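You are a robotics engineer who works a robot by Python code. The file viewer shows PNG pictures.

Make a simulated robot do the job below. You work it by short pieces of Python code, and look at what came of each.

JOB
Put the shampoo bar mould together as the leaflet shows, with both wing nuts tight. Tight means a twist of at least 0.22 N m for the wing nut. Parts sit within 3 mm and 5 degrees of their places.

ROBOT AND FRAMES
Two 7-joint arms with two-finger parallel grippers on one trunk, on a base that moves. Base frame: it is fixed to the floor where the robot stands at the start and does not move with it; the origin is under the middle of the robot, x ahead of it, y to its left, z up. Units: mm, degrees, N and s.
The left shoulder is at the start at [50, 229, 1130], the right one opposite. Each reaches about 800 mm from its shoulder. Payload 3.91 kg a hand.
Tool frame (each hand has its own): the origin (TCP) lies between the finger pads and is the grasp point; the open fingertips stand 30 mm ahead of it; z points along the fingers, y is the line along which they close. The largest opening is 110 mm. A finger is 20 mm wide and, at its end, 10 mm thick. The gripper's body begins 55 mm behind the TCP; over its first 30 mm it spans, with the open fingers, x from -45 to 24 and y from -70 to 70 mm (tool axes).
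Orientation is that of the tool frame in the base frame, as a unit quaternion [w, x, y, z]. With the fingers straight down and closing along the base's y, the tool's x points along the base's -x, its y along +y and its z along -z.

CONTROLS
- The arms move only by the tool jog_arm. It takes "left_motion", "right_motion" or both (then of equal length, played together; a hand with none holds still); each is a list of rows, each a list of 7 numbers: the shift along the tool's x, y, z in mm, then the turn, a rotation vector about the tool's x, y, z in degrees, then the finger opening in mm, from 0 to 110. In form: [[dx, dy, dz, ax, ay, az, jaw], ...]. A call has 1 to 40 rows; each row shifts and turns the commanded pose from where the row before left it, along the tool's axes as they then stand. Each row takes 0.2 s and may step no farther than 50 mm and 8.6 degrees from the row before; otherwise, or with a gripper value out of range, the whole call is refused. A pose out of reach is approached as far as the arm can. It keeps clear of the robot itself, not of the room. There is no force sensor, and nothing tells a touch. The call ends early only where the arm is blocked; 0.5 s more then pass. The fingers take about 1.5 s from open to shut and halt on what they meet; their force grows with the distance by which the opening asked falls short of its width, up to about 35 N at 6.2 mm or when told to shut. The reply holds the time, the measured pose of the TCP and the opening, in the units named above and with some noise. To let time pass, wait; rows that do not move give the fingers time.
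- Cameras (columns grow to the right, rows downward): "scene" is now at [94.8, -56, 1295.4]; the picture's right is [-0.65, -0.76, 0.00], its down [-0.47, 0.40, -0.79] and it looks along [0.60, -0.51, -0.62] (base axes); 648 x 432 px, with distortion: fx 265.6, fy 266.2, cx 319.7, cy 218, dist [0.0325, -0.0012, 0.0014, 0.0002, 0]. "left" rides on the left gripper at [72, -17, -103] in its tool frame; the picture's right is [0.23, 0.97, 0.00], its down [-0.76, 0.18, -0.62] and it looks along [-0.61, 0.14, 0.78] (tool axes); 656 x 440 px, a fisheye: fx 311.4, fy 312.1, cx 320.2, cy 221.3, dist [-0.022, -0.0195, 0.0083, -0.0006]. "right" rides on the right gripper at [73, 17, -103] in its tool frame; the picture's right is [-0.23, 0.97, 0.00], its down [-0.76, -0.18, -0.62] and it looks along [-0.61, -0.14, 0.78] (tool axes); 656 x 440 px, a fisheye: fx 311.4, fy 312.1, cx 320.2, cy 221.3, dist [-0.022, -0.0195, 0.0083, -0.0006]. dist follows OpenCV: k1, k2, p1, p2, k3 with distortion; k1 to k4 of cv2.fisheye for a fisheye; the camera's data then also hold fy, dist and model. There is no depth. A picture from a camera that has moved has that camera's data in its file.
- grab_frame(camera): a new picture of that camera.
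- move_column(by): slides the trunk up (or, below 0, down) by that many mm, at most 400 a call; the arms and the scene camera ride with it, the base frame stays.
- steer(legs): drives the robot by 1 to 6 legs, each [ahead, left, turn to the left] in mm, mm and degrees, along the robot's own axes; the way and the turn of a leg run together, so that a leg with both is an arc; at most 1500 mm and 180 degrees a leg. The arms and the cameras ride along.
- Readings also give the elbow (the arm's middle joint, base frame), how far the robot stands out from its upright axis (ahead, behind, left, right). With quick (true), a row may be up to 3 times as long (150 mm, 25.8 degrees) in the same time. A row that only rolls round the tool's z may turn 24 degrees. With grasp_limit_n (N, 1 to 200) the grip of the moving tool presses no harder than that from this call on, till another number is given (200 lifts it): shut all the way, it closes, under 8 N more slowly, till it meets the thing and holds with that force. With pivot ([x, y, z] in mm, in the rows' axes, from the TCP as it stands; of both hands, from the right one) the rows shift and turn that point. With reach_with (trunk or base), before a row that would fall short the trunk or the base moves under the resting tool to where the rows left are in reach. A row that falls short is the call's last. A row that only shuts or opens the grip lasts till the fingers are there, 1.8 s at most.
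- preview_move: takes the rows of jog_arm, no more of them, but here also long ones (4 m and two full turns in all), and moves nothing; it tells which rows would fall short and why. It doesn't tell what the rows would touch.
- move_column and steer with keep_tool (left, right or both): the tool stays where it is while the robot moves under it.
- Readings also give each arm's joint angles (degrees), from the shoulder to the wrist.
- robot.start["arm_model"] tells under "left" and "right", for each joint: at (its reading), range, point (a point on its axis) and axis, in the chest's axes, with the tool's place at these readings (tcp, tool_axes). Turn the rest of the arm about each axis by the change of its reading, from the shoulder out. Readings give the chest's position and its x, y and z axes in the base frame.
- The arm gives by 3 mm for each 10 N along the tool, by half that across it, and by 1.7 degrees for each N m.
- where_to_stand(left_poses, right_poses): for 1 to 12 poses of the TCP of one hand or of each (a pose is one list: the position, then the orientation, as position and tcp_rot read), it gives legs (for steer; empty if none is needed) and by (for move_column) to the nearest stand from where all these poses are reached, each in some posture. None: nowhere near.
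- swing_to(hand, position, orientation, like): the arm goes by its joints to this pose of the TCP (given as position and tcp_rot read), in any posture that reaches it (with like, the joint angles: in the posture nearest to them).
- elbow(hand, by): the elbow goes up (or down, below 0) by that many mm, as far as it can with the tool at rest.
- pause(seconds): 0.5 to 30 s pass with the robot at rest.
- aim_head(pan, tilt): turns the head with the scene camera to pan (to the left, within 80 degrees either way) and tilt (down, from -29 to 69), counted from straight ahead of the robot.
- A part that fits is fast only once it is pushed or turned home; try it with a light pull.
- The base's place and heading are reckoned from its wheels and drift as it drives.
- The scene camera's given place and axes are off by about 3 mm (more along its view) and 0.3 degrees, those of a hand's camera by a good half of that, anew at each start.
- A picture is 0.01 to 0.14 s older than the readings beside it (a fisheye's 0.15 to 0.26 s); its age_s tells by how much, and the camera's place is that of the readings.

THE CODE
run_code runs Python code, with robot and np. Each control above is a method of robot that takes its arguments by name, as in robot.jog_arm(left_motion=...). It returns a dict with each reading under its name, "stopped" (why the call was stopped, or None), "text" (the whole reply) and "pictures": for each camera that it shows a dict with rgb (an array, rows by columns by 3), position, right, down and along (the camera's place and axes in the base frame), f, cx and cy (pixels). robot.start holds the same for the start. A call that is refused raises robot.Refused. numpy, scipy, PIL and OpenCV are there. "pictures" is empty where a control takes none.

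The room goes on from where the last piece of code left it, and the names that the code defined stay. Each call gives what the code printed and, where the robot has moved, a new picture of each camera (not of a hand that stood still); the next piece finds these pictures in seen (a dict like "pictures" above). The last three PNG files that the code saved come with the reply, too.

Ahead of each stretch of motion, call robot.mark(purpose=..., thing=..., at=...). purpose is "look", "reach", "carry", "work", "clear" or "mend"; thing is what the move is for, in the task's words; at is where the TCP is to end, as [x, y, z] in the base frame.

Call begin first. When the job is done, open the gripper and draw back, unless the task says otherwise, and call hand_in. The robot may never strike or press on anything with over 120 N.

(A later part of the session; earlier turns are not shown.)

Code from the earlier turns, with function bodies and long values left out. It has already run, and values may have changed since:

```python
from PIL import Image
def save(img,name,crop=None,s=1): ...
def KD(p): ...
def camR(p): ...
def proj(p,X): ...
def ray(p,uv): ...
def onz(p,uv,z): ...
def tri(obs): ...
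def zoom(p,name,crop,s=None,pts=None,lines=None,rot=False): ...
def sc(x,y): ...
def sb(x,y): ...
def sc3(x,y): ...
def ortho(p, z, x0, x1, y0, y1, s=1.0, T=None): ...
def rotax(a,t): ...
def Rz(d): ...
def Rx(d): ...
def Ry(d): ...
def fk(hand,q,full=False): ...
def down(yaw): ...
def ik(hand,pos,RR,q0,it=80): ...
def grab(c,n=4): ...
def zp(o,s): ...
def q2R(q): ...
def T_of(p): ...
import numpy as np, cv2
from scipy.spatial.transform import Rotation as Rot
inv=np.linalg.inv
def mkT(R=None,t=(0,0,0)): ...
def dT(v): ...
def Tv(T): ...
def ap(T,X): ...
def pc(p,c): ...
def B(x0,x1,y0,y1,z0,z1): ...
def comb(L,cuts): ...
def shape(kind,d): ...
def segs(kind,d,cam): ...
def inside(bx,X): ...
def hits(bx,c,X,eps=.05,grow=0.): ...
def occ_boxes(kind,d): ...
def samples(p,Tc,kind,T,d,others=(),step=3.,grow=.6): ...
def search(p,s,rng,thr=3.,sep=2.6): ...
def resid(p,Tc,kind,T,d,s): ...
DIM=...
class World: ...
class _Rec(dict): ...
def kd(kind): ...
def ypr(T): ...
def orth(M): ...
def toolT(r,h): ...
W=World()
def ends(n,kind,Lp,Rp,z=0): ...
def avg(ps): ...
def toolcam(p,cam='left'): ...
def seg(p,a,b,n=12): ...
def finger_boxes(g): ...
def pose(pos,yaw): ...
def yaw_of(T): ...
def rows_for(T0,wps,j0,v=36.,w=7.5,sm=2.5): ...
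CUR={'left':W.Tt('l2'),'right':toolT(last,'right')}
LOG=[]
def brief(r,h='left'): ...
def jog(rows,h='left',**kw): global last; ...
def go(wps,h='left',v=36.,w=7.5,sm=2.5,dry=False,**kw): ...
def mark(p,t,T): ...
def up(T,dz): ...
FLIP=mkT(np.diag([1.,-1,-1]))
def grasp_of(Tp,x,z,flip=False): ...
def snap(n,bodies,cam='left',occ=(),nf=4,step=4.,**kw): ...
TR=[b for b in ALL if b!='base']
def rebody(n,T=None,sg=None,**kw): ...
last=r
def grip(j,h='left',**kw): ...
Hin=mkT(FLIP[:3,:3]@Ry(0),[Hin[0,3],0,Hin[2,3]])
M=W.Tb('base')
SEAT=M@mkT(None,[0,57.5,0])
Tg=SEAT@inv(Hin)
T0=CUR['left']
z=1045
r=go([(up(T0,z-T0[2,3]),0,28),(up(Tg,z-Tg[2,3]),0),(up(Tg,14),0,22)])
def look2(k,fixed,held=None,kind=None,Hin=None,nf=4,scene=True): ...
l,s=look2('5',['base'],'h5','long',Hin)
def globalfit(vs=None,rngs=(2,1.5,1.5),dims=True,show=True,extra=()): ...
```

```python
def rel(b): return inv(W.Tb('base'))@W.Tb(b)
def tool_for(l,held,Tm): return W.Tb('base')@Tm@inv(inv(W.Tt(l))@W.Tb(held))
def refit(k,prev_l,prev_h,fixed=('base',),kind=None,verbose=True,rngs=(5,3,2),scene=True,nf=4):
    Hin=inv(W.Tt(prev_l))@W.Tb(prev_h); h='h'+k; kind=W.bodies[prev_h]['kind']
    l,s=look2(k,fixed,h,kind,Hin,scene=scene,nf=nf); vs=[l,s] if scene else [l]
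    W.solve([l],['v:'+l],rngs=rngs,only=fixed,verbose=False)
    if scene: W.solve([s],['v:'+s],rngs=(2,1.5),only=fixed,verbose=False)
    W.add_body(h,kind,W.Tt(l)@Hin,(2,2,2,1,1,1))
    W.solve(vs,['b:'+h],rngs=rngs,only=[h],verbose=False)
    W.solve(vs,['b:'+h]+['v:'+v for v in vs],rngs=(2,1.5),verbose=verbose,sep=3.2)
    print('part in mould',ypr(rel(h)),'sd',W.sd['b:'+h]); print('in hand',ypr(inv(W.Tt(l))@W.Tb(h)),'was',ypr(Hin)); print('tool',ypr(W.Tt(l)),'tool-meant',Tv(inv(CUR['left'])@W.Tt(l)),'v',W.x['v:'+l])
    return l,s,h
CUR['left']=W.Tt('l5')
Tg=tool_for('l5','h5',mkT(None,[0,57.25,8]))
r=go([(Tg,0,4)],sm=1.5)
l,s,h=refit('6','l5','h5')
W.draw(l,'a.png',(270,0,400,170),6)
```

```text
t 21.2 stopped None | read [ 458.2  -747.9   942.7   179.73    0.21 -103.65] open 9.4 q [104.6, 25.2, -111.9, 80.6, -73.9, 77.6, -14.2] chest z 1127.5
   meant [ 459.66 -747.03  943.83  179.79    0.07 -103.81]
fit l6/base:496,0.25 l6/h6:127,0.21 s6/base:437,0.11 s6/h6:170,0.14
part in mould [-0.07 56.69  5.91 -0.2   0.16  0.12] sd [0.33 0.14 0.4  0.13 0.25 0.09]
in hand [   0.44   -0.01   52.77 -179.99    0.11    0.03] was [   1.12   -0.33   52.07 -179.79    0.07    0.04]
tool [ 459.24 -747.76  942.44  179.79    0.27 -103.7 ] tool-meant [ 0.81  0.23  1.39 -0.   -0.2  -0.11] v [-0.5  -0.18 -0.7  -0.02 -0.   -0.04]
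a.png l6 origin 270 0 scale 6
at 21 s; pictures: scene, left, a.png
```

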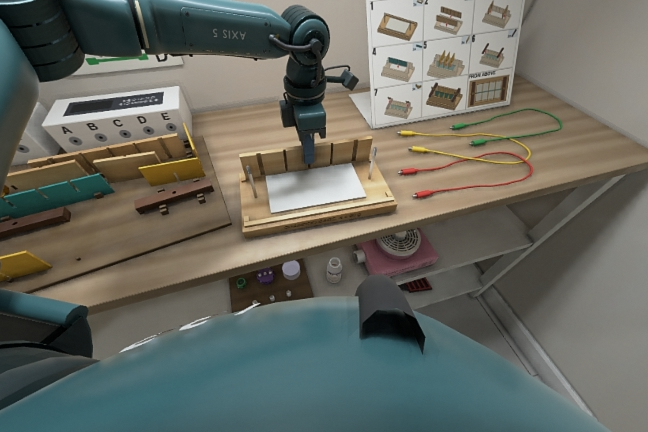

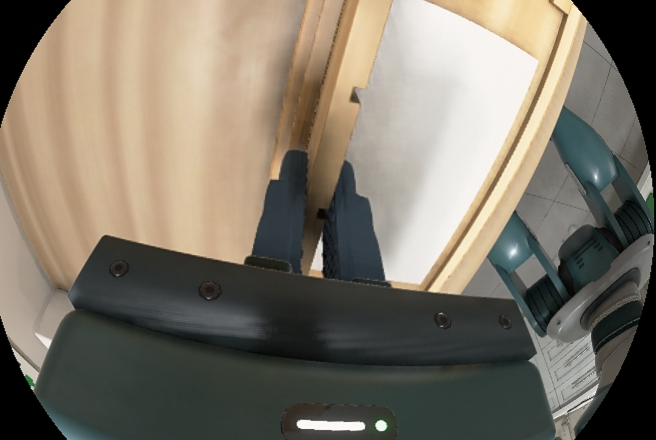

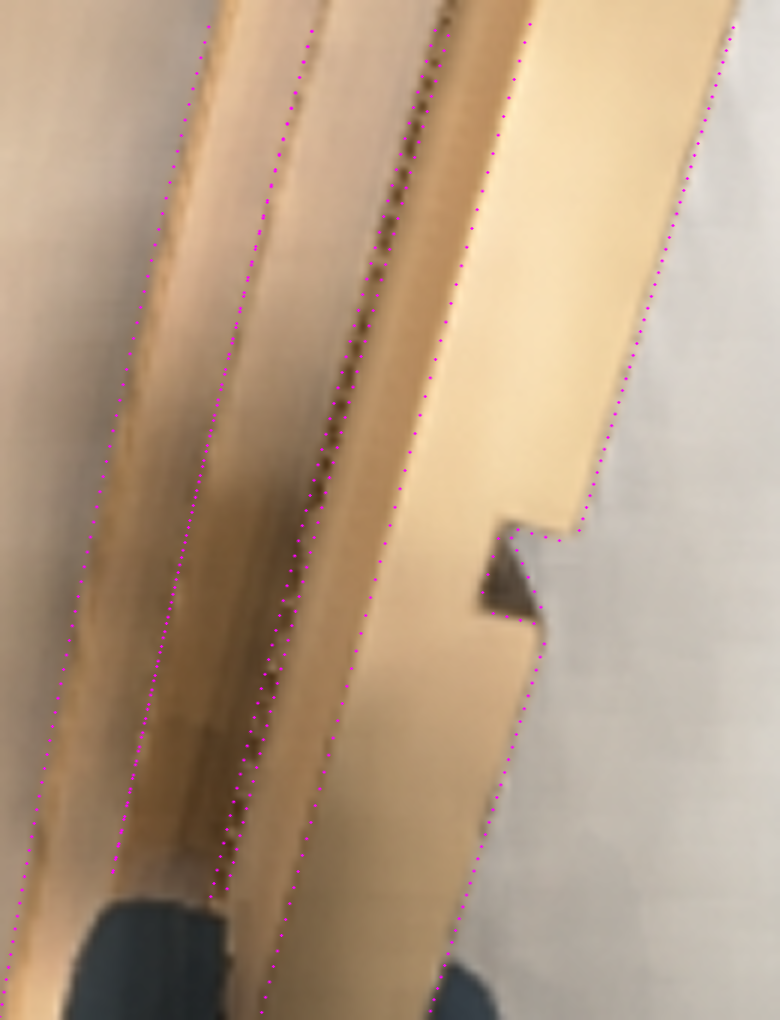

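```python
CUR['left']=W.Tt(l)
Ta=tool_for(l,h,mkT(None,[0,57.25,6.3])); Tg=tool_for(l,h,mkT(None,[0,57.25,-1.2]))
r=go([(Ta,0,1.0),(Tg,0,3)],sm=1)
l,s,h=refit('7',l,h)
W.draw(l,'a.png',(270,0,400,170),6); W.draw(s,'b.png',(230,115,410,245),7)
```

```text
t 22.7 stopped None | read [ 460.5  -749.2   936.8   179.5     0.1  -104.13] open 9.4 q [103.8, 25.3, -112.0, 80.3, -74.3, 76.9, -14.8] chest z 1127.6
   meant [ 459.62 -747.77  935.33  179.99    0.11 -103.83]
fit l7/base:480,0.28 l7/h7:125,0.22 s7/base:436,0.10 s7/h7:145,0.13
part in mould [ 0.18 56.92  0.34 -0.52 -0.07 -0.24] sd [0.33 0.17 0.39 0.16 0.26 0.1 ]
in hand [  0.65  -0.01  51.89 179.8    0.07   0.09] was [   0.44   -0.01   52.77 -179.99    0.11    0.03]
tool [ 459.61 -747.62  935.99  179.68   -0.01 -104.  ] tool-meant [-0.15  0.05 -0.66 -0.3   0.12  0.18] v [-0.6  -0.68  0.72  0.03 -0.07 -0.01]
a.png l7 origin 270 0 scale 6
b.png s7 origin 230 115 scale 7
at 23 s; pictures: scene, left, a.png, b.png
```

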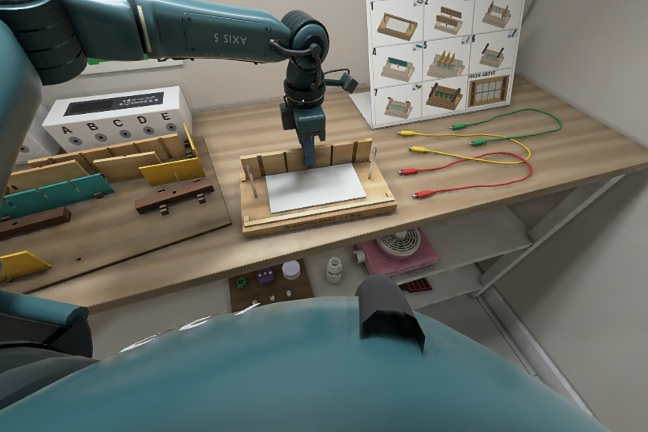

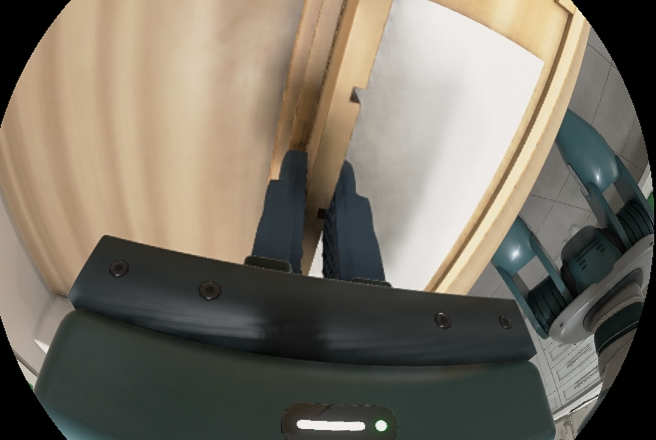

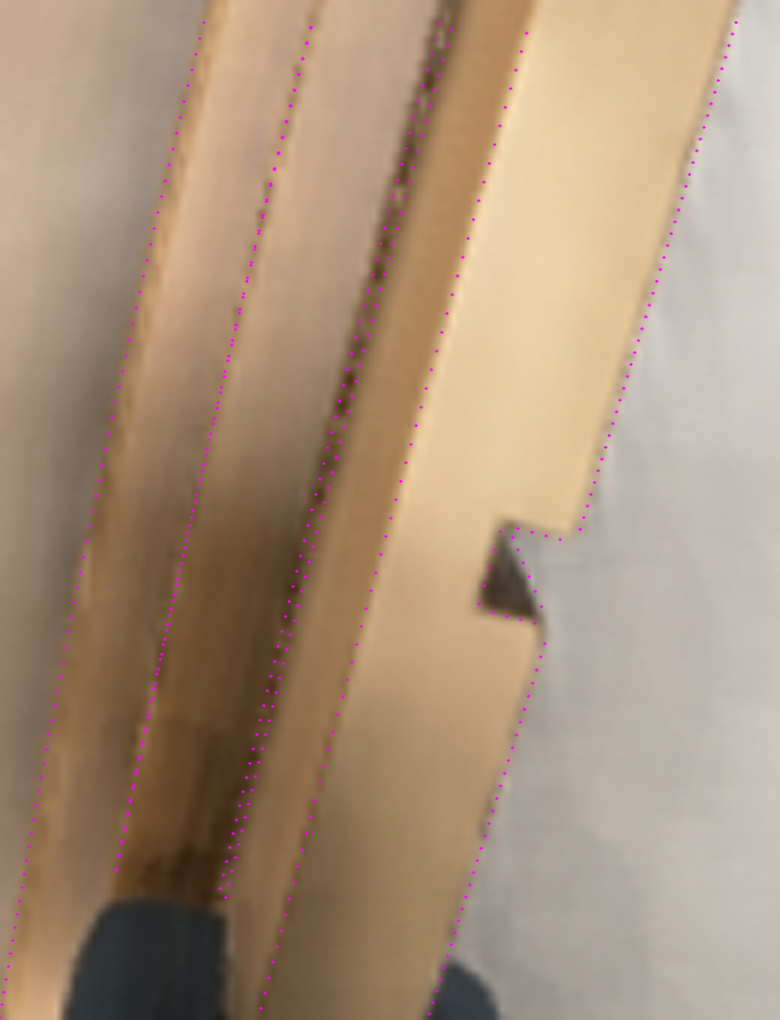

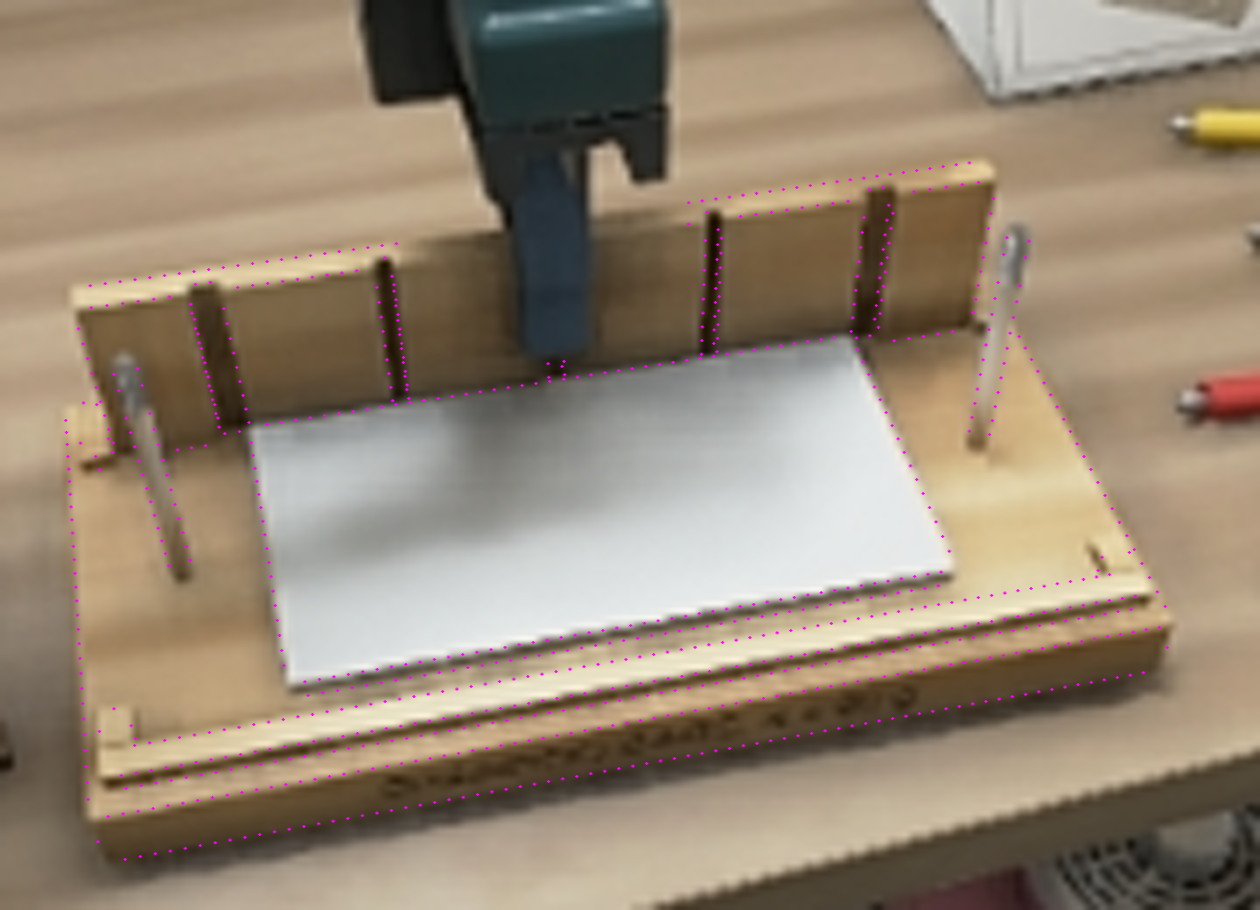

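```python
mark('work','long wall',up(CUR['left'],-2))
z0=last['left_position'][2]; c0=W.views[l]['p']['position']
r=jog([[0,0,1,0,0,0,0],[0,0,1,0,0,0,0]])
print('camera moved',r['pictures']['left']['position']-c0 if 'left' in r['pictures'] else None, list(r['pictures']))
l,s,h=refit('8',l,h)
```

```text
t 23.3 stopped None | read [ 460.4  -749.1   936.4   179.82    0.14 -103.97] open 9.4 q [103.8, 25.3, -112.0, 80.3, -74.4, 76.9, -14.8] chest z 1127.6
   meant [ 459.62 -747.77  933.33  179.99    0.11 -103.83]
camera moved None []
fit l8/base:481,0.27 l8/h8:126,0.24 s8/base:434,0.10 s8/h8:146,0.12
part in mould [ 0.21 56.95 -0.12 -0.61 -0.07 -0.21] sd [0.32 0.18 0.38 0.18 0.24 0.1 ]
in hand [  0.63   0.16  51.91 179.63   0.07   0.09] was [  0.65  -0.01  51.89 179.8    0.07   0.09]
tool [ 459.72 -747.7   935.55  179.75   -0.01 -103.98] tool-meant [-0.1  -0.08 -2.22 -0.23  0.11  0.15] v [-0.81 -0.76  0.56  0.03 -0.06 -0.03]
at 23 s; pictures: scene
```

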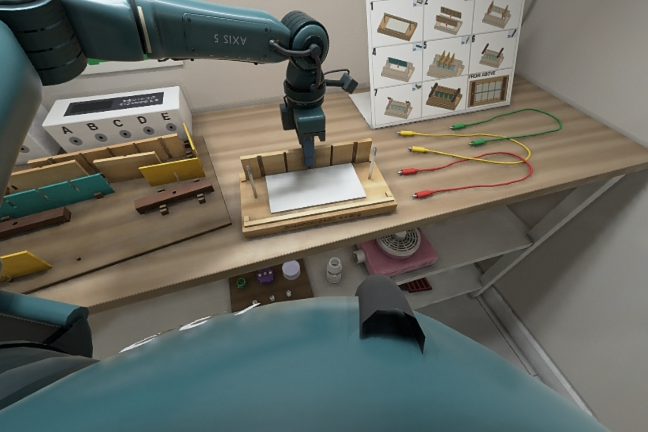

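```python
W.add_body('FW','long',W.Tb('base')@mkT(None,[0.2,57.0,0]),(1,1,.05,.5,.05,.3))
T0=CUR['left']; mark('clear','long wall',up(T0,70))
r=jog([[0,0,-2,0,0,0,8],[0,0,0,0,0,0,28]])
G=grasp_of(W.Tb('wB'),0,53,flip=True); print(ypr(G))
T0=CUR['left']; y0=yaw_of(T0); y1=yaw_of(G)+360
a=T0[:3,3].copy(); b=G[:3,3].copy(); a[2]=1010; b[2]=1010
wps=[(up(T0,1000-T0[2,3]),28,26),(pose((a+b)/2+[0,0,30],(y0+y1)/2),28),(up(G,85),28),(up(G,58),28,22)]
go(wps,dry=True,w=8.3);
```

```text
t 24.0 stopped None | read [ 459.6  -747.2   937.    179.82    0.14 -103.97] open 28.0 q [103.8, 25.5, -112.0, 80.6, -74.5, 76.9, -14.7] chest z 1127.5
   meant [ 459.62 -747.77  935.33  179.99    0.11 -103.83]
[ 665.24 -384.43  922.14  180.     -0.     84.08]
29 rows
every row is in reach
at 24 s; pictures: scene, left
```

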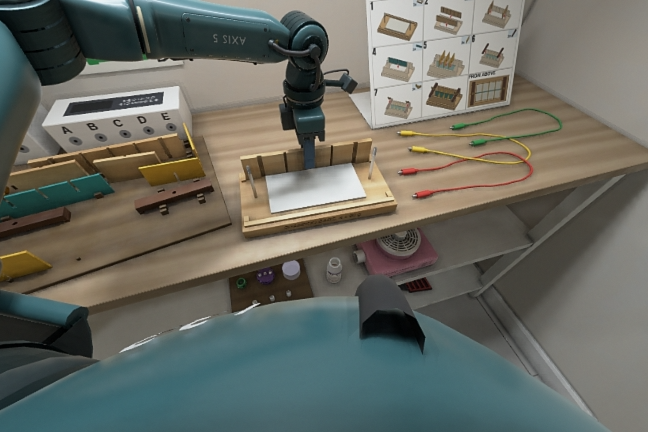

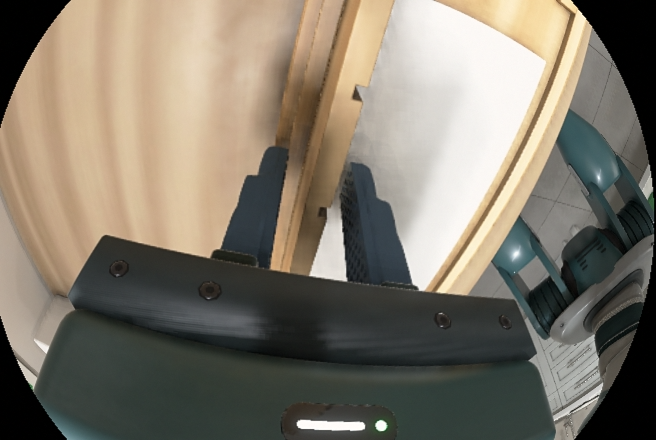

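```python
mark('reach','long wall',G)
wps=[(up(T0,1015-T0[2,3]),28,26),(pose((a+b)/2+[0,0,30],(y0+y1)/2),28),(up(G,85),28),(up(G,58),28,22)]
r=go(wps,w=8.3)
TR.remove('wA')
def hover_look(k,part,G=None,bodies=None,scene=False):
    l='l'+k; snap(l,bodies or TR)
    W.solve([l],['v:'+l],rngs=(6,4,3,2),verbose=False)
    old=W.Tb(part); st=W.solve([l],['v:'+l],rngs=(1.5,))
    CUR_=W.Tt(l); print('tool',ypr(CUR_),'tool-meant',Tv(inv(CUR['left'])@CUR_),'v',W.x['v:'+l]); print('part in tool',ypr(inv(CUR_)@W.Tb(part)))
    W.draw(l,'a.png',(20,0,640,300),2); return l
l=hover_look('9','wB')
```

```text
t 30.5 stopped None | read [ 666.2  -384.5   979.8  -179.69    0.18   83.68] open 28.0 q [117.3, 69.0, -122.2, 69.7, -78.5, 87.4, 119.9] chest z 1131.0
   meant [ 665.24 -384.43  980.14  180.     -0.     84.08]
fit l9/wB:252,0.22 l9/e1:30,0.90 l9/e2:86,0.45 l9/teal:80,0.67 l9/y2:66,0.39 l9/y3:11,0.32 l9/b2:95,0.24 l9/tray:82,0.35
tool [ 666.68 -383.59  979.73 -179.47    0.21   83.73] tool-meant [ 0.99  1.35  0.41  0.53 -0.21  0.35] v [ 1.7  -0.92  0.25  0.03 -0.03  0.  ]
part in tool [  -0.59   -0.32  110.6  -179.47   -0.21  179.65]
a.png l9 origin 20 0 scale 2
at 30 s; pictures: scene, left, a.png
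```

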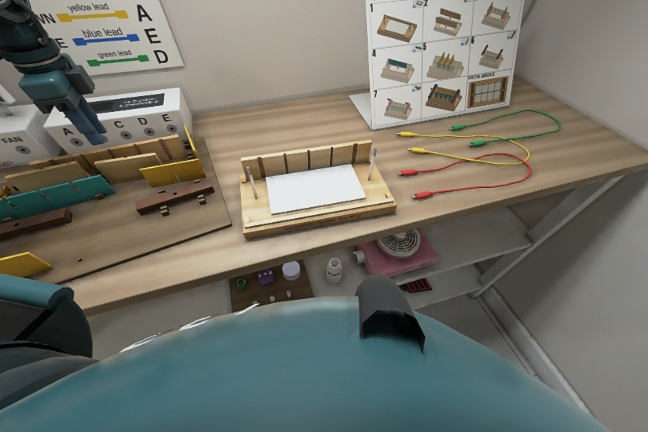

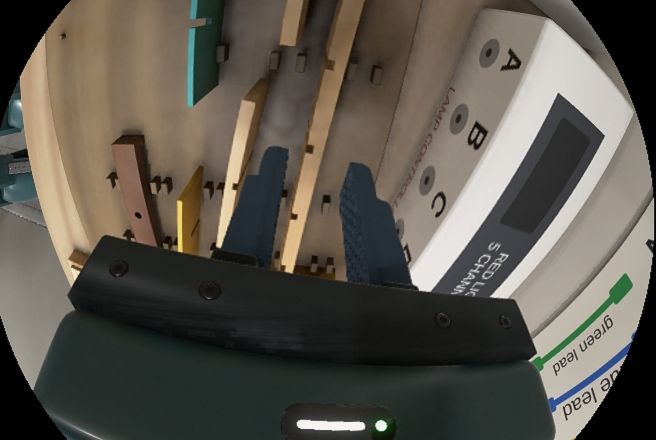

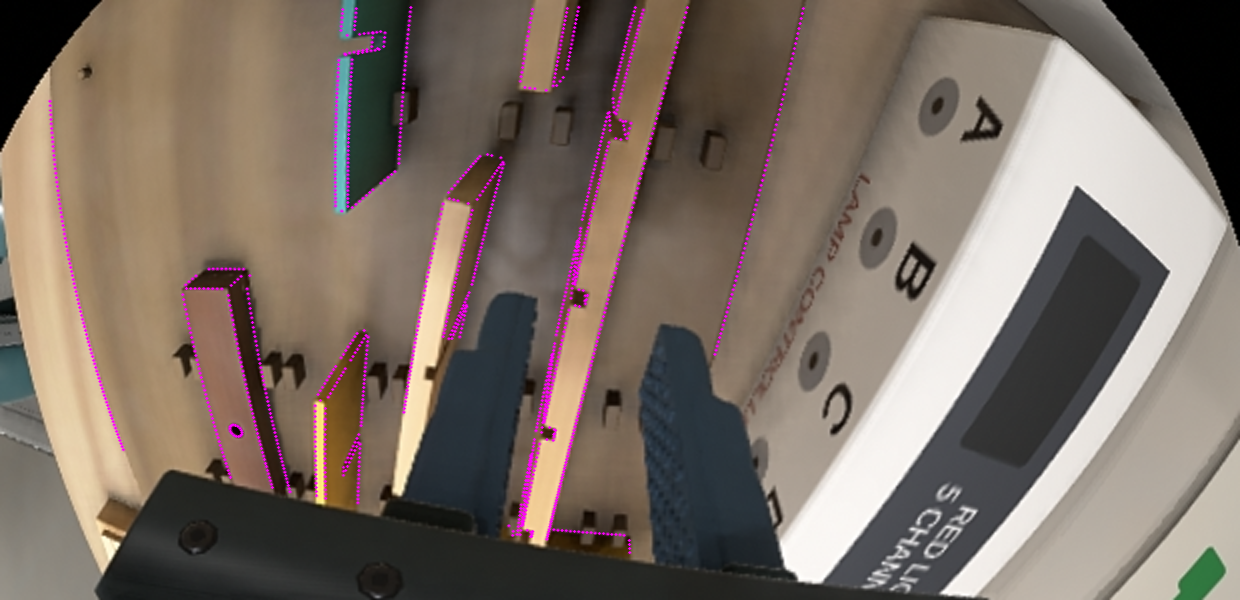

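```python
KEY=['s0','l0','r0','s1','s2','l2','l3','s3','l4','l5','s5','l9']
globalfit(KEY,rngs=(2,1.5))
CUR['left']=W.Tt('l9'); G=grasp_of(W.Tb('wB'),0,53,flip=True); print(ypr(inv(CUR['left'])@W.Tb('wB')))
r=go([(G,24,20)])
l='l10'; snap(l,TR); W.solve([l],['v:'+l],rngs=(6,4,3,2,1.5)); Hin=inv(W.Tt(l))@W.Tb('wB'); print(ypr(Hin), 'tool-meant',Tv(inv(CUR['left'])@W.Tt(l)))
W.draw(l,'a.png',(20,0,640,300),2)
```

```text
l4/wA:191,0.21 l4/wB:79,0.14 l4/e2:87,0.08 l4/teal:10,0.23 l4/y2:132,0.09 l4/b2:142,0.36 l4/tray:35,0.12 l5/base:475,0.19 l5/h5:128,0.22 s5/base:516,0.11 s5/h5:170,0.13 l9/wB:256,0.21 l9/e1:30,0.33 l9/e2:84,0.23 l9/teal:82,0.15 l9/y2:66,0.27 l9/y3:11,0.13 l9/b2:98,0.14 l9/tray:82,0.12
c:scene [ 1.4   0.61 -2.78  0.16  0.05  0.17] [0.61 0.81 0.85 0.06 0.06 0.05]
c:left [ 1.91 -1.02  1.43 -0.09  0.13 -0.03] [0.29 0.63 0.78 0.05 0.05 0.05]
zt [869.89] [0.98]
v:l4 [ 0.48 -0.17 -1.    0.04  0.04  0.03] [0.32 0.31 0.3  0.05 0.05 0.04]
v:l5 [-0.11 -0.07  0.13 -0.03  0.   -0.04] [0.38 0.37 0.34 0.05 0.05 0.05]
v:s5 [-0.08  0.05 -0.1  -0.01 -0.01 -0.  ] [0.42 0.4  0.45 0.05 0.05 0.05]
v:l9 [ 0.34 -0.24  0.07  0.02 -0.    0.  ] [0.45 0.4  0.37 0.05 0.05 0.05]
{'wL': 269.8, 'wH': 55.7, 'wT': 9.8, 'gD': 4.1, 'pitch': 48.5, 'gE': 99.0, 'gW': 9.0, 'gw': 5.0, 'eL': 110.2, 'eH': 55.6, 'eT': 7.9, 'egD': 2.9, 'egw': 5.6, 'tL': 194.3, 'tH': 49.7, 'tT': 3.6, 'tS': 24.1, 'tw': 5.3, 'yL': 110.1, 'yH': 49.5, 'yT': 3.9, 'yS': 25.6, 'yw': 4.9, 'bL': 141.7, 'bH': 14.9, 'bW': 24.0, 'fL': 6.0, 'fH': 3.5, 'bR': 3.4, 'BL': 298.5, 'BW': 160.4, 'BH': 19.6, 'lL': 189.5, 'lW': 103.0, 'lH': 5.6, 'rX': 144.4, 'rI': 62.8, 'rO': 72.1, 'rH': 5.4, 'sI': 136.2, 'sY': 49.2, 'stX': 119.2, 'stH': 82.0, 'stR': 3.0, 'stR2': 3.0, 'TL': 440.9, 'TW': 309.4, 'TH': 7.6}
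[  -0.45    0.05  110.46 -179.49   -0.22  179.69]
t 31.9 stopped None | read [ 664.8  -386.3   924.1   179.76   -0.09   84.25] open 24.5 q [110.3, 69.5, -122.9, 71.0, -78.9, 79.2, 121.2] chest z 1131.0
   meant [ 664.42 -384.95  922.88 -180.     -0.     84.06]
fit l10/wB:248,0.27 l10/e1:43,0.29 l10/e2:101,0.37 l10/teal:120,0.11 l10/y2:31,0.47 l10/b2:48,0.19 l10/tray:69,0.28
[  -0.11   -1.08   54.42  179.84    0.11 -179.86] tool-meant [ 0.01  0.93 -1.42 -0.16  0.11 -0.14]
a.png l10 origin 20 0 scale 2
at 32 s; pictures: scene, left, a.png
```

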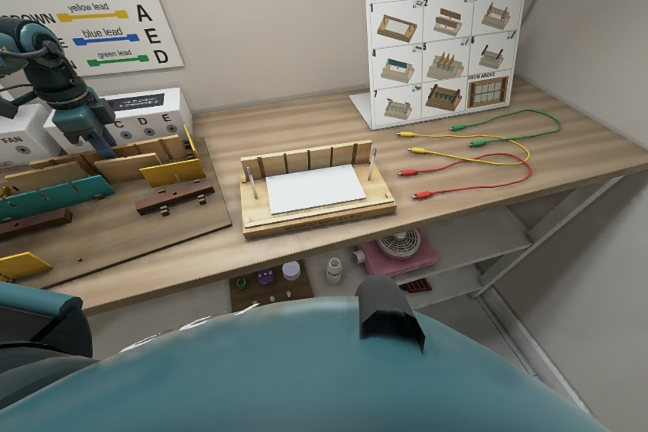

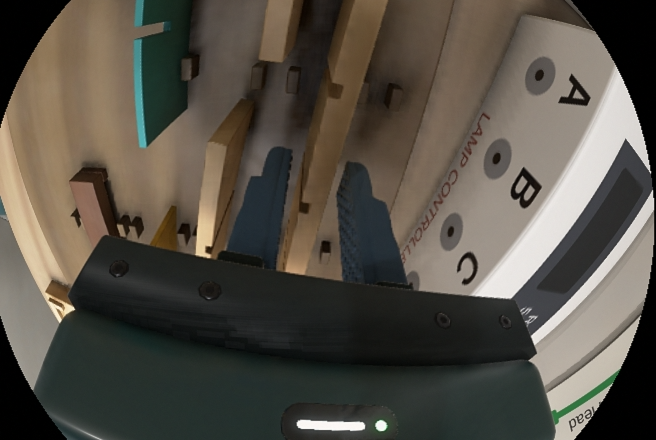

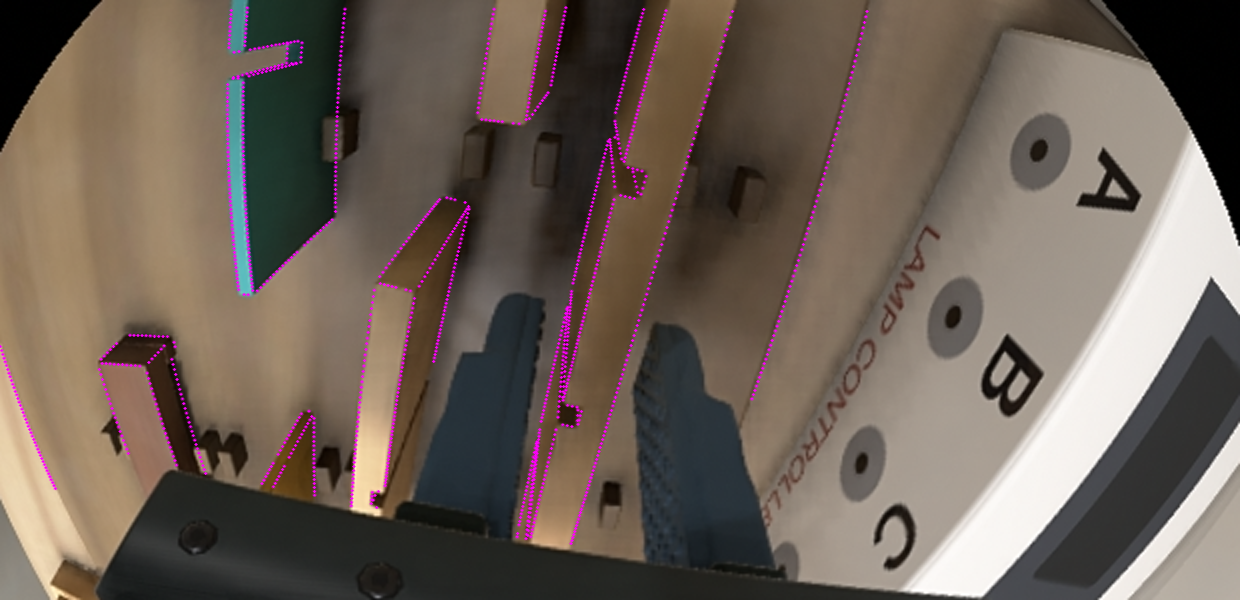

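```python
CUR['left']=W.Tt(l)
r=grip(0); assert r['left_opening']>5
Hin=mkT(FLIP[:3,:3]@Rz(180),[Hin[0,3],0,Hin[2,3]])
Tg=W.Tb('base')@mkT(Rz(180),[0,-57.25,0])@inv(Hin); print(ypr(Tg))
mark('carry','long wall',Tg)
T0=CUR['left']; z=1050; a=up(T0,z-T0[2,3]); b=up(Tg,z-Tg[2,3]); y0=yaw_of(T0)+360; y1=yaw_of(Tg)
wps=[(a,0,28),(pose((a[:3,3]+b[:3,3])/2,(y0+y1)/2),0),(b,0),(up(Tg,13),0,22)]
r=go(wps,w=8.3)
TR.remove('wB')
def first_fit(k,fixed,kind,Hin,scene=True):
    h='h'+k; l,s=look2(k,fixed,h,kind,Hin,scene=scene); vs=[l,s] if scene else [l]
    W.solve([l],['v:'+l],rngs=(6,4,3,2),only=fixed,verbose=False)
    if scene: W.solve([s],['v:'+s],rngs=(2,1.5),only=fixed,verbose=False)
    W.add_body(h,kind,W.Tt(l)@Hin,(2,2,2,1,1,1))
    W.solve(vs,['b:'+h],rngs=(6,4,3,2),only=[h],verbose=False)
    W.solve(vs,['b:'+h]+['v:'+v for v in vs],rngs=(2,1.5),sep=3.2)
    print('part in mould',ypr(rel(h)),'sd',W.sd['b:'+h]); print('in hand',ypr(inv(W.Tt(l))@W.Tb(h)),'was',ypr(Hin)); print('tool',ypr(W.Tt(l)),'tool-meant',Tv(inv(CUR['left'])@W.Tt(l)),'v',W.x['v:'+l])
    return l,s,h
l,s,h=first_fit('11',['base','FW'],'long',Hin)
W.draw(l,'a.png',(20,0,460,300),3); W.draw(s,'b.png',(220,115,410,245),7)
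```

```text
t 32.7 stopped None | read [ 664.7  -386.2   924.2   179.84   -0.01   84.25] open 9.9 q [110.3, 69.5, -122.9, 71.0, -78.9, 79.2, 121.2] chest z 1131.0
   meant [ 665.34 -385.04  924.31  179.84   -0.11   84.2 ]
[ 347.93 -720.74  938.7   180.     -0.01 -103.87]
t 40.1 stopped None | read [ 347.6  -723.2   950.4  -179.91   -0.07 -103.65] open 9.9 q [104.9, 27.9, -105.9, 104.4, -79.3, 78.3, 8.5] chest z 1128.7
   meant [ 347.93 -720.74  951.7   180.     -0.01 -103.87]
fit l11/base:150,0.18 l11/FW:231,0.22 l11/h11:145,0.14 s11/base:329,0.27 s11/FW:119,0.11 s11/h11:120,0.10
part in mould [   1.15  -57.33   11.72   -0.01   -0.03 -179.83] sd [0.27 0.12 0.31 0.11 0.17 0.08]
in hand [   0.09    0.17   52.93 -179.86    0.12 -179.96] was [  -0.11    0.     54.42 -180.      0.   -180.  ]
tool [ 347.67 -721.57  948.93 -179.85   -0.09 -103.67] tool-meant [ 0.87  0.05  2.77  0.15  0.08 -0.2 ] v [ 0.61  0.06  0.7   0.    0.04 -0.  ]
a.png l11 origin 20 0 scale 3
b.png s11 origin 220 115 scale 7
at 40 s; pictures: scene, left, a.png, b.png
```

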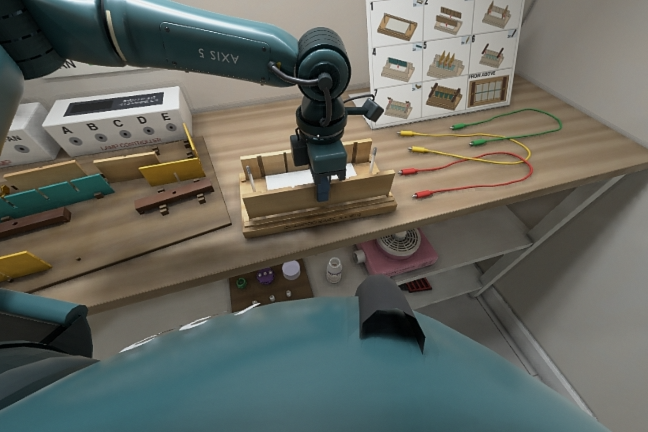

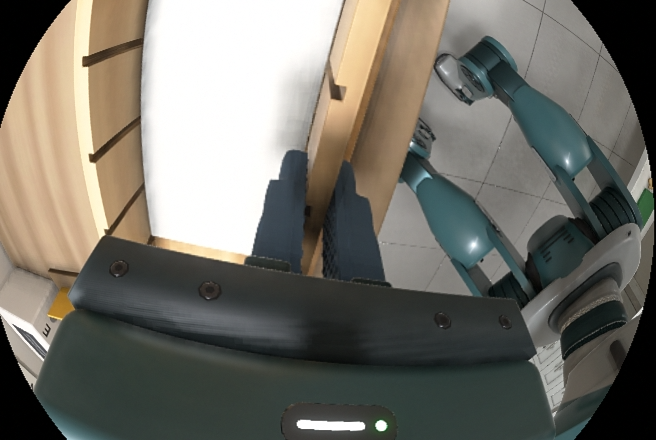

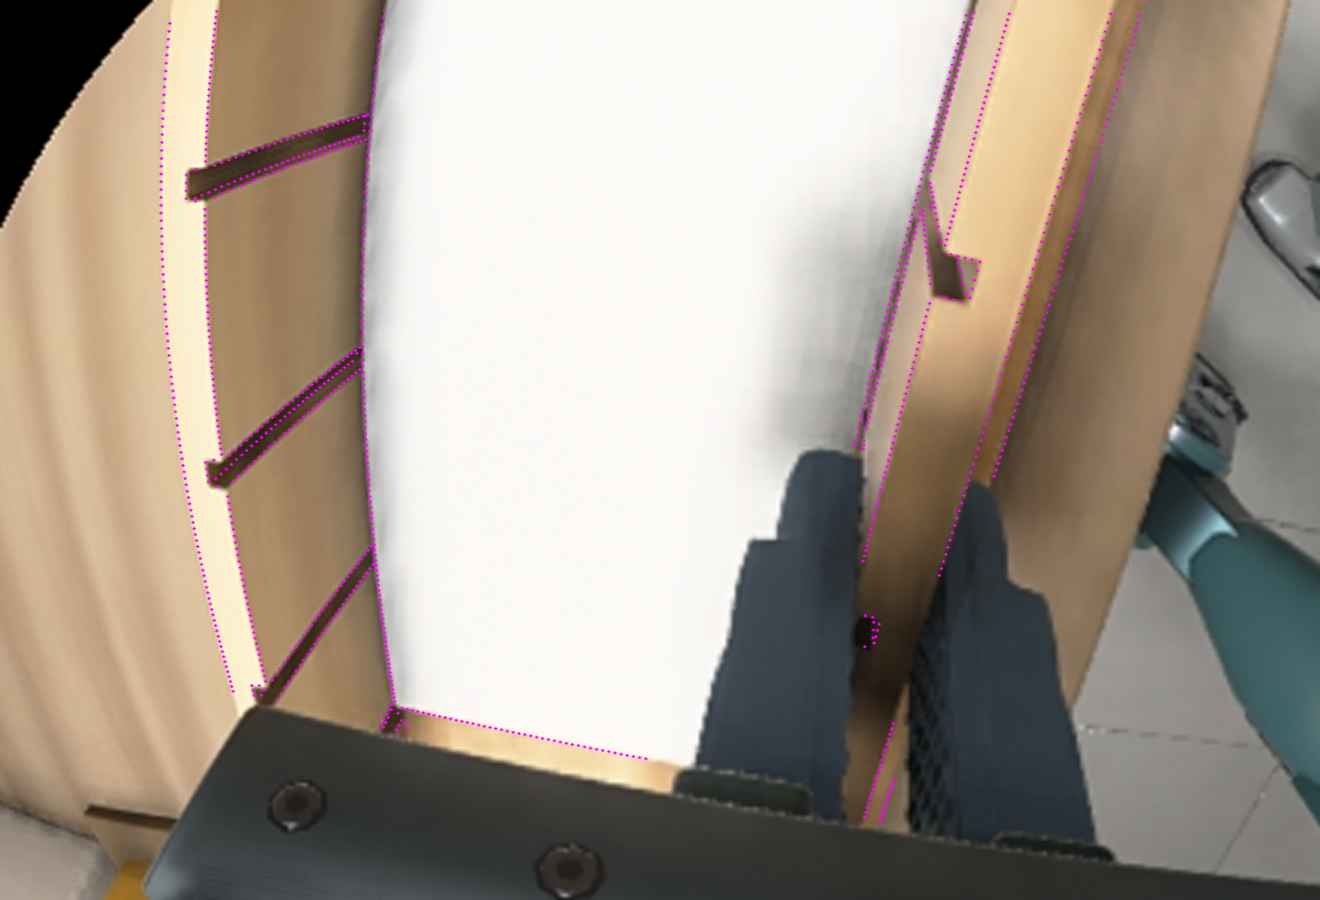

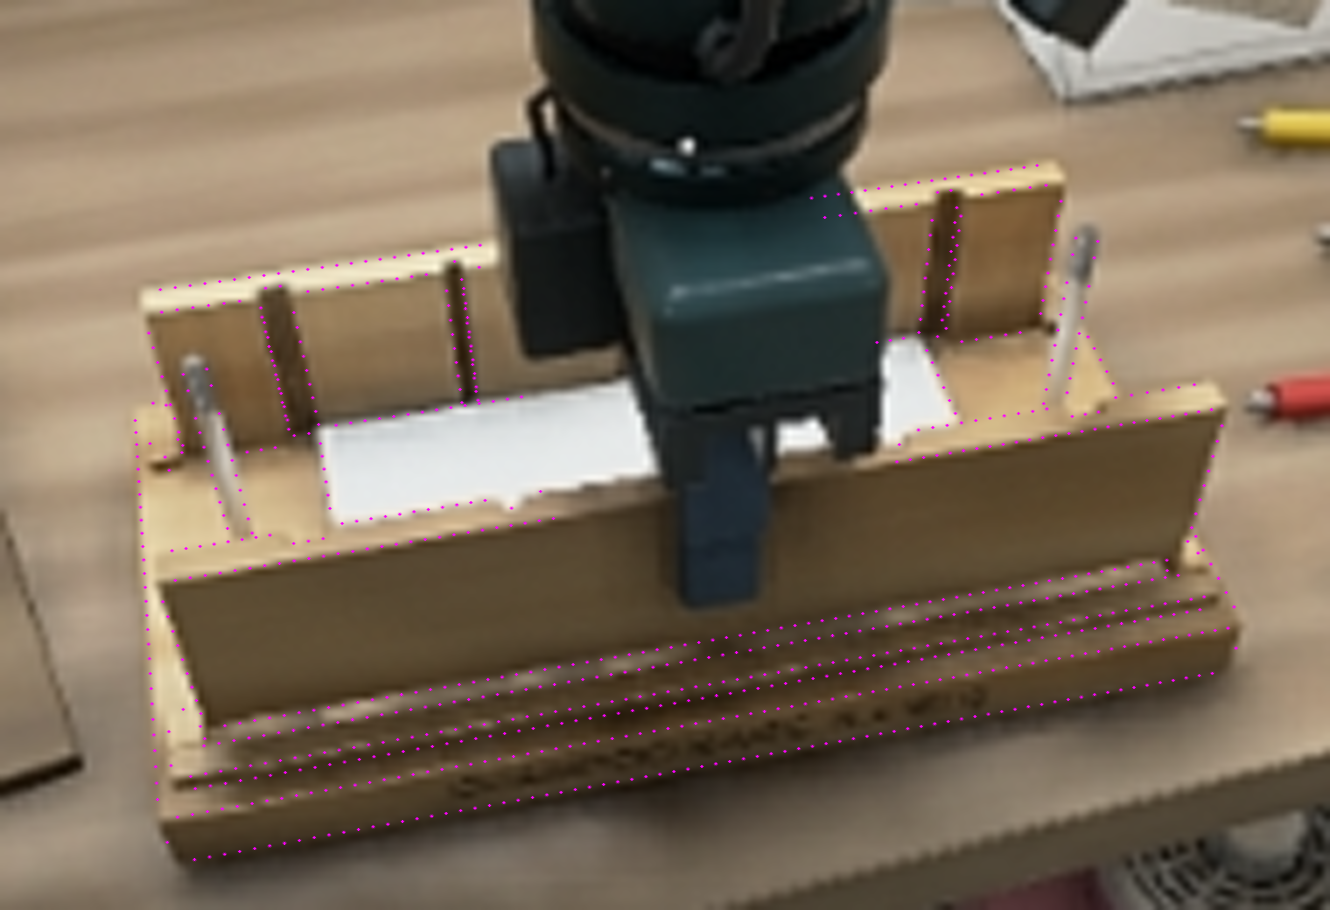

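```python
CUR['left']=W.Tt(l)
def seat_path(l,h,Tm,za,zb,va=3,vb=3,j=0):
    Ta=tool_for(l,h,mkT(None,[0,0,za])@Tm); Tb_=tool_for(l,h,mkT(None,[0,0,zb])@Tm)
    return go([(Ta,j,va),(Tb_,j,vb)],sm=1)
Tm=mkT(Rz(180),[0.1,-57.2,0])
r=seat_path(l,h,Tm,9,2.5,2,3)
l,s,h=refit('12',l,h,fixed=['base','FW'])
W.draw(l,'a.png',(270,0,420,170),6)
```

```text
t 41.3 stopped None | read [ 347.4  -721.1   943.   -179.95    0.25 -104.06] open 9.9 q [104.2, 28.0, -106.4, 104.5, -80.1, 77.9, 8.1] chest z 1128.8
   meant [ 348.07 -720.56  939.71 -179.86   -0.12 -103.84]
fit l12/base:148,0.24 l12/FW:227,0.30 l12/h12:146,0.18 s12/base:334,0.27 s12/FW:121,0.18 s12/h12:113,0.19
part in mould [ -0.65 -57.28   4.76   0.1   -0.35 179.78] sd [0.29 0.13 0.34 0.12 0.19 0.09]
in hand [  -0.07    0.41   53.08 -179.66    0.2   179.98] was [   0.09    0.17   52.93 -179.86    0.12 -179.96]
tool [ 348.22 -720.24  942.12 -179.77    0.14 -104.11] tool-meant [-0.34 -0.08 -2.42  0.09 -0.26  0.28] v [ 0.07  0.32 -0.78  0.05  0.01 -0.01]
a.png l12 origin 270 0 scale 6
at 41 s; pictures: scene, left, a.png
```

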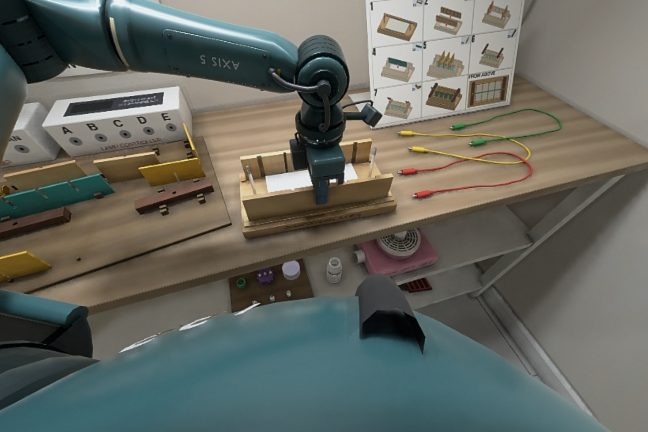

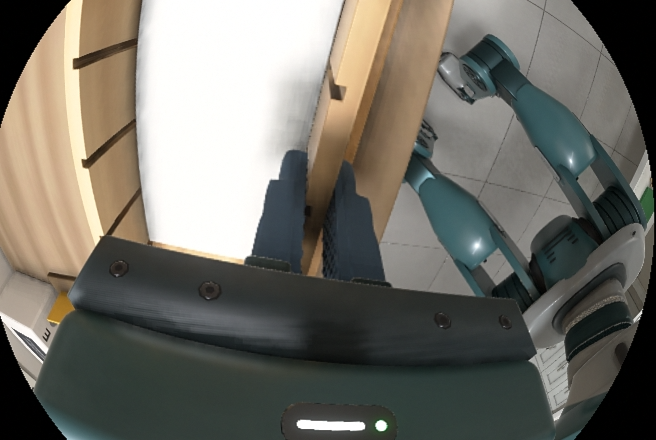

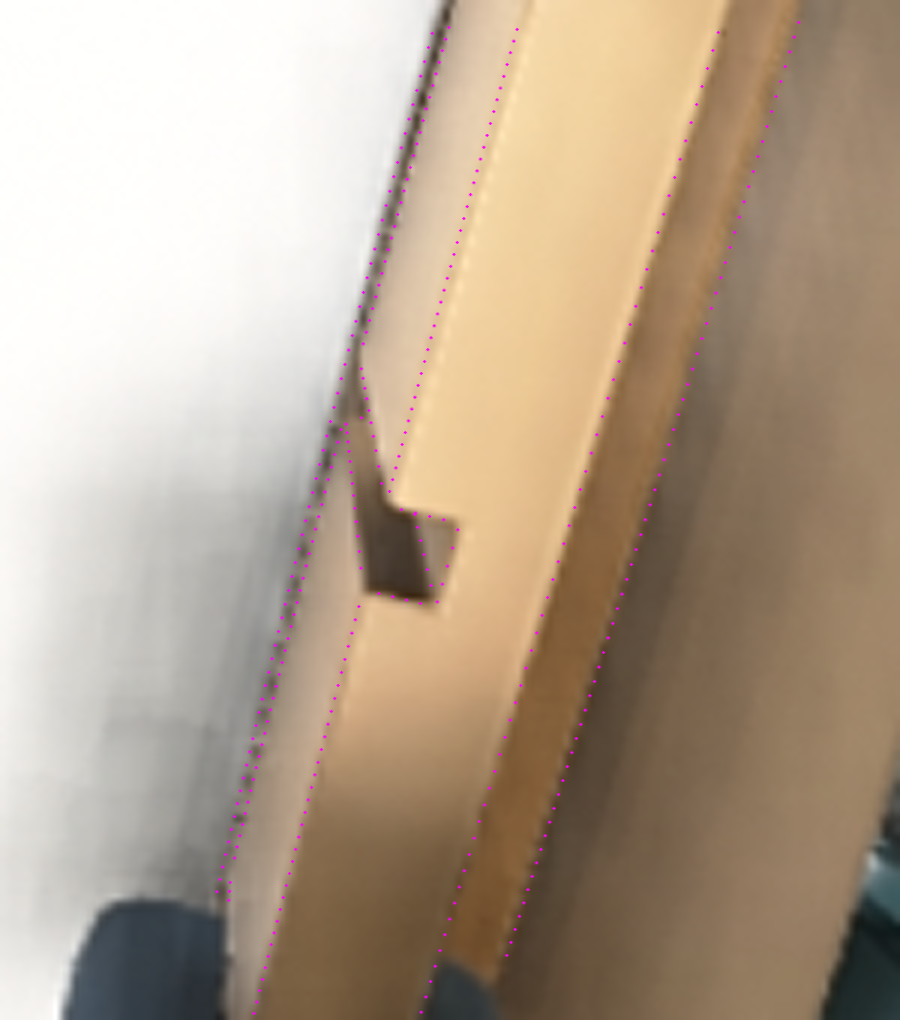

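```python
for T in (rel('h11'),rel('h12')): print(ap(T,[[135,0,0],[-135,0,0]]))
ims=[]
for n in('s11','s12'):
    im=W.views[n]['p']['rgb']; ims.append(np.concatenate([cv2.resize(im[185:240,232:275],None,fx=9,fy=9,interpolation=cv2.INTER_CUBIC),cv2.resize(im[160:215,362:405],None,fx=9,fy=9,interpolation=cv2.INTER_CUBIC)],1))
Image.fromarray(np.concatenate(ims,0)).save('a.png')
W.draw(s,'b.png',(220,115,410,245),7)
print([x[2]['left_position'] for x in LOG[-3:]], W.views['l11']['p']['position'],W.views['l12']['p']['position'])
```

```text
[[-133.85  -57.73   11.8 ]
 [ 136.15  -56.93   11.64]]
[[-135.64  -56.77    5.59]
 [ 134.35  -57.8     3.94]]
b.png s12 origin 220 115 scale 7
[[664.7, -386.2, 924.2], [347.6, -723.2, 950.4], [347.4, -721.1, 943.0]] [ 347.  -796.4 1053.2] [ 346.2 -794.7 1044.8]
at 41 s; pictures: a.png, b.png
```

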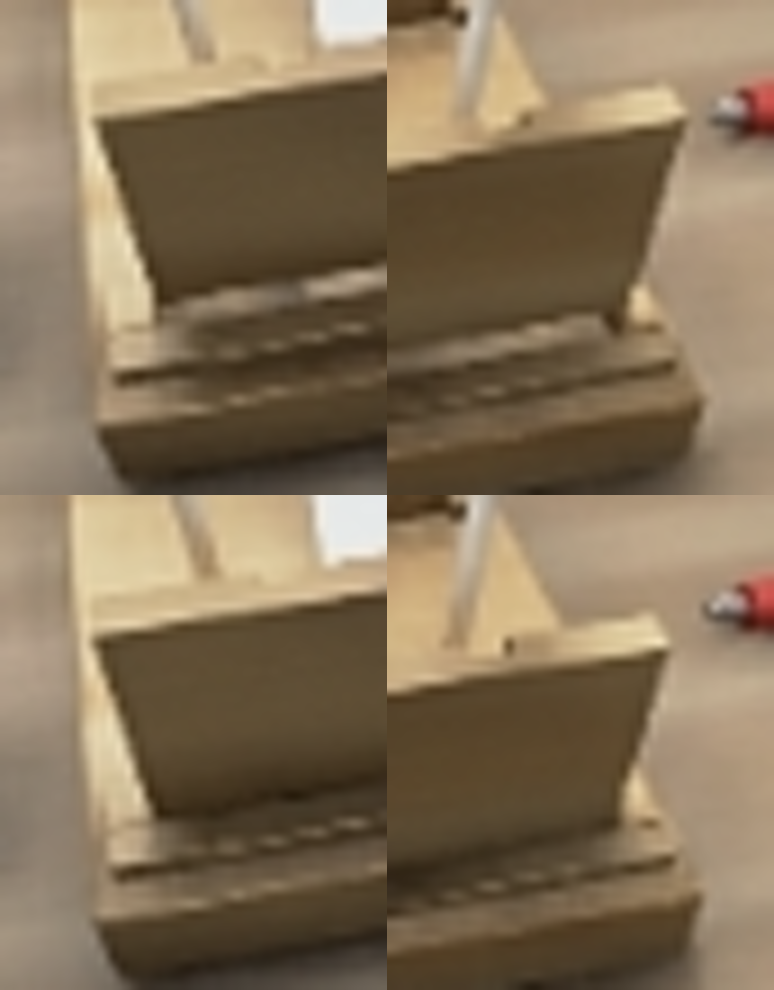

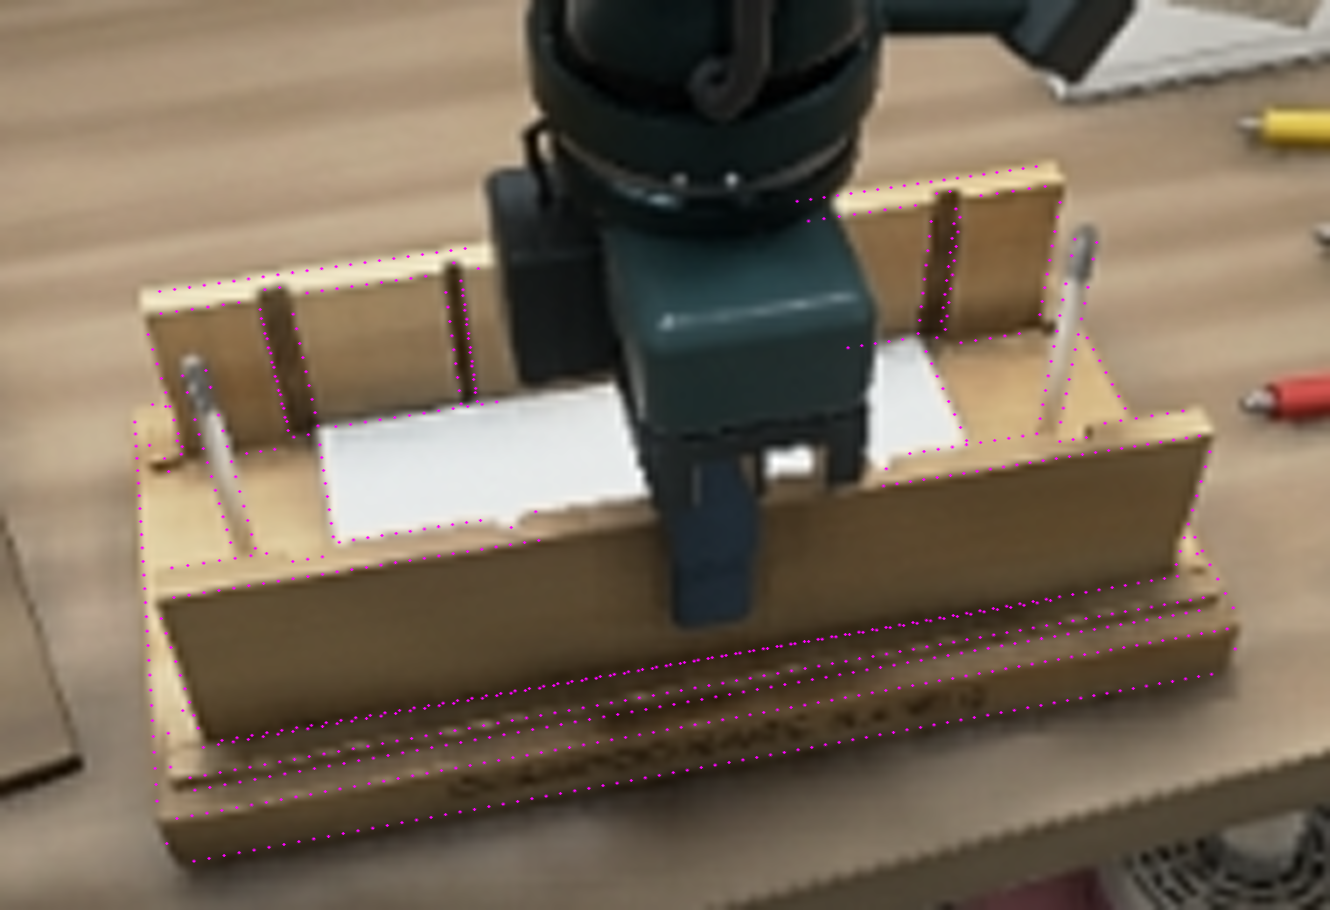

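```python
def nudge(d,rot=(0,0,0),pivot=None,n=1,j=None,frame=None):
    """relative move of the commanded pose; d, rot in mould axes; rotation about pivot (world)"""
    R=(W.Tb('base') if frame is None else frame)[:3,:3]; T=CUR['left']; c=T[:3,3] if pivot is None else np.array(pivot)
    Q=Rot.from_rotvec(np.radians(R@np.array(rot,float))).as_matrix()
    return mkT(None,R@np.array(d,float))@mkT(Q,c-Q@c)@T
def rows_to(Ts,j):
    rows=[];T=CUR['left']
    for Tn in Ts: rows.append([float(x) for x in Tv(inv(T)@Tn)]+[float(j)]); T=Tn
    return rows
Ta=nudge([.55,0,0],[0,0,.12]); r=jog(rows_to([Ta,up(Ta,-1.5),up(Ta,-3.5)],0))
l,s,h=refit('13',l,h,fixed=['base','FW'])
print(ap(rel(h),[[135,0,0],[-135,0,0]]),W.views[l]['p']['position'])
```

```text
t 42.2 stopped None | read [ 348.2  -721.    937.7  -179.85   -0.55 -104.13] open 9.9 q [103.6, 28.3, -106.6, 104.9, -80.9, 76.9, 8.2] chest z 1128.8
   meant [ 347.93 -721.09  936.21 -179.86   -0.12 -103.72]
fit l13/base:123,0.33 l13/FW:219,0.20 l13/h13:143,0.20 s13/base:340,0.23 s13/FW:121,0.17 s13/h13:73,0.12
part in mould [ -0.25 -57.56   0.53   0.38   0.03 179.87] sd [0.29 0.14 0.35 0.13 0.2  0.09]
in hand [  -0.33    0.49   52.82 -179.52    0.57  179.9 ] was [  -0.07    0.41   53.08 -179.66    0.2   179.98]
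tool [ 348.15 -720.2   937.63 -179.89   -0.61 -104.1 ] tool-meant [-0.91  0.   -1.42 -0.04  0.48  0.38] v [ 0.69  0.04 -0.13  0.01  0.    0.04]
[[-135.25  -57.25    0.46]
 [ 134.75  -57.86    0.6 ]] [ 347.3 -793.6 1041.9]
at 42 s; pictures: scene, left
```

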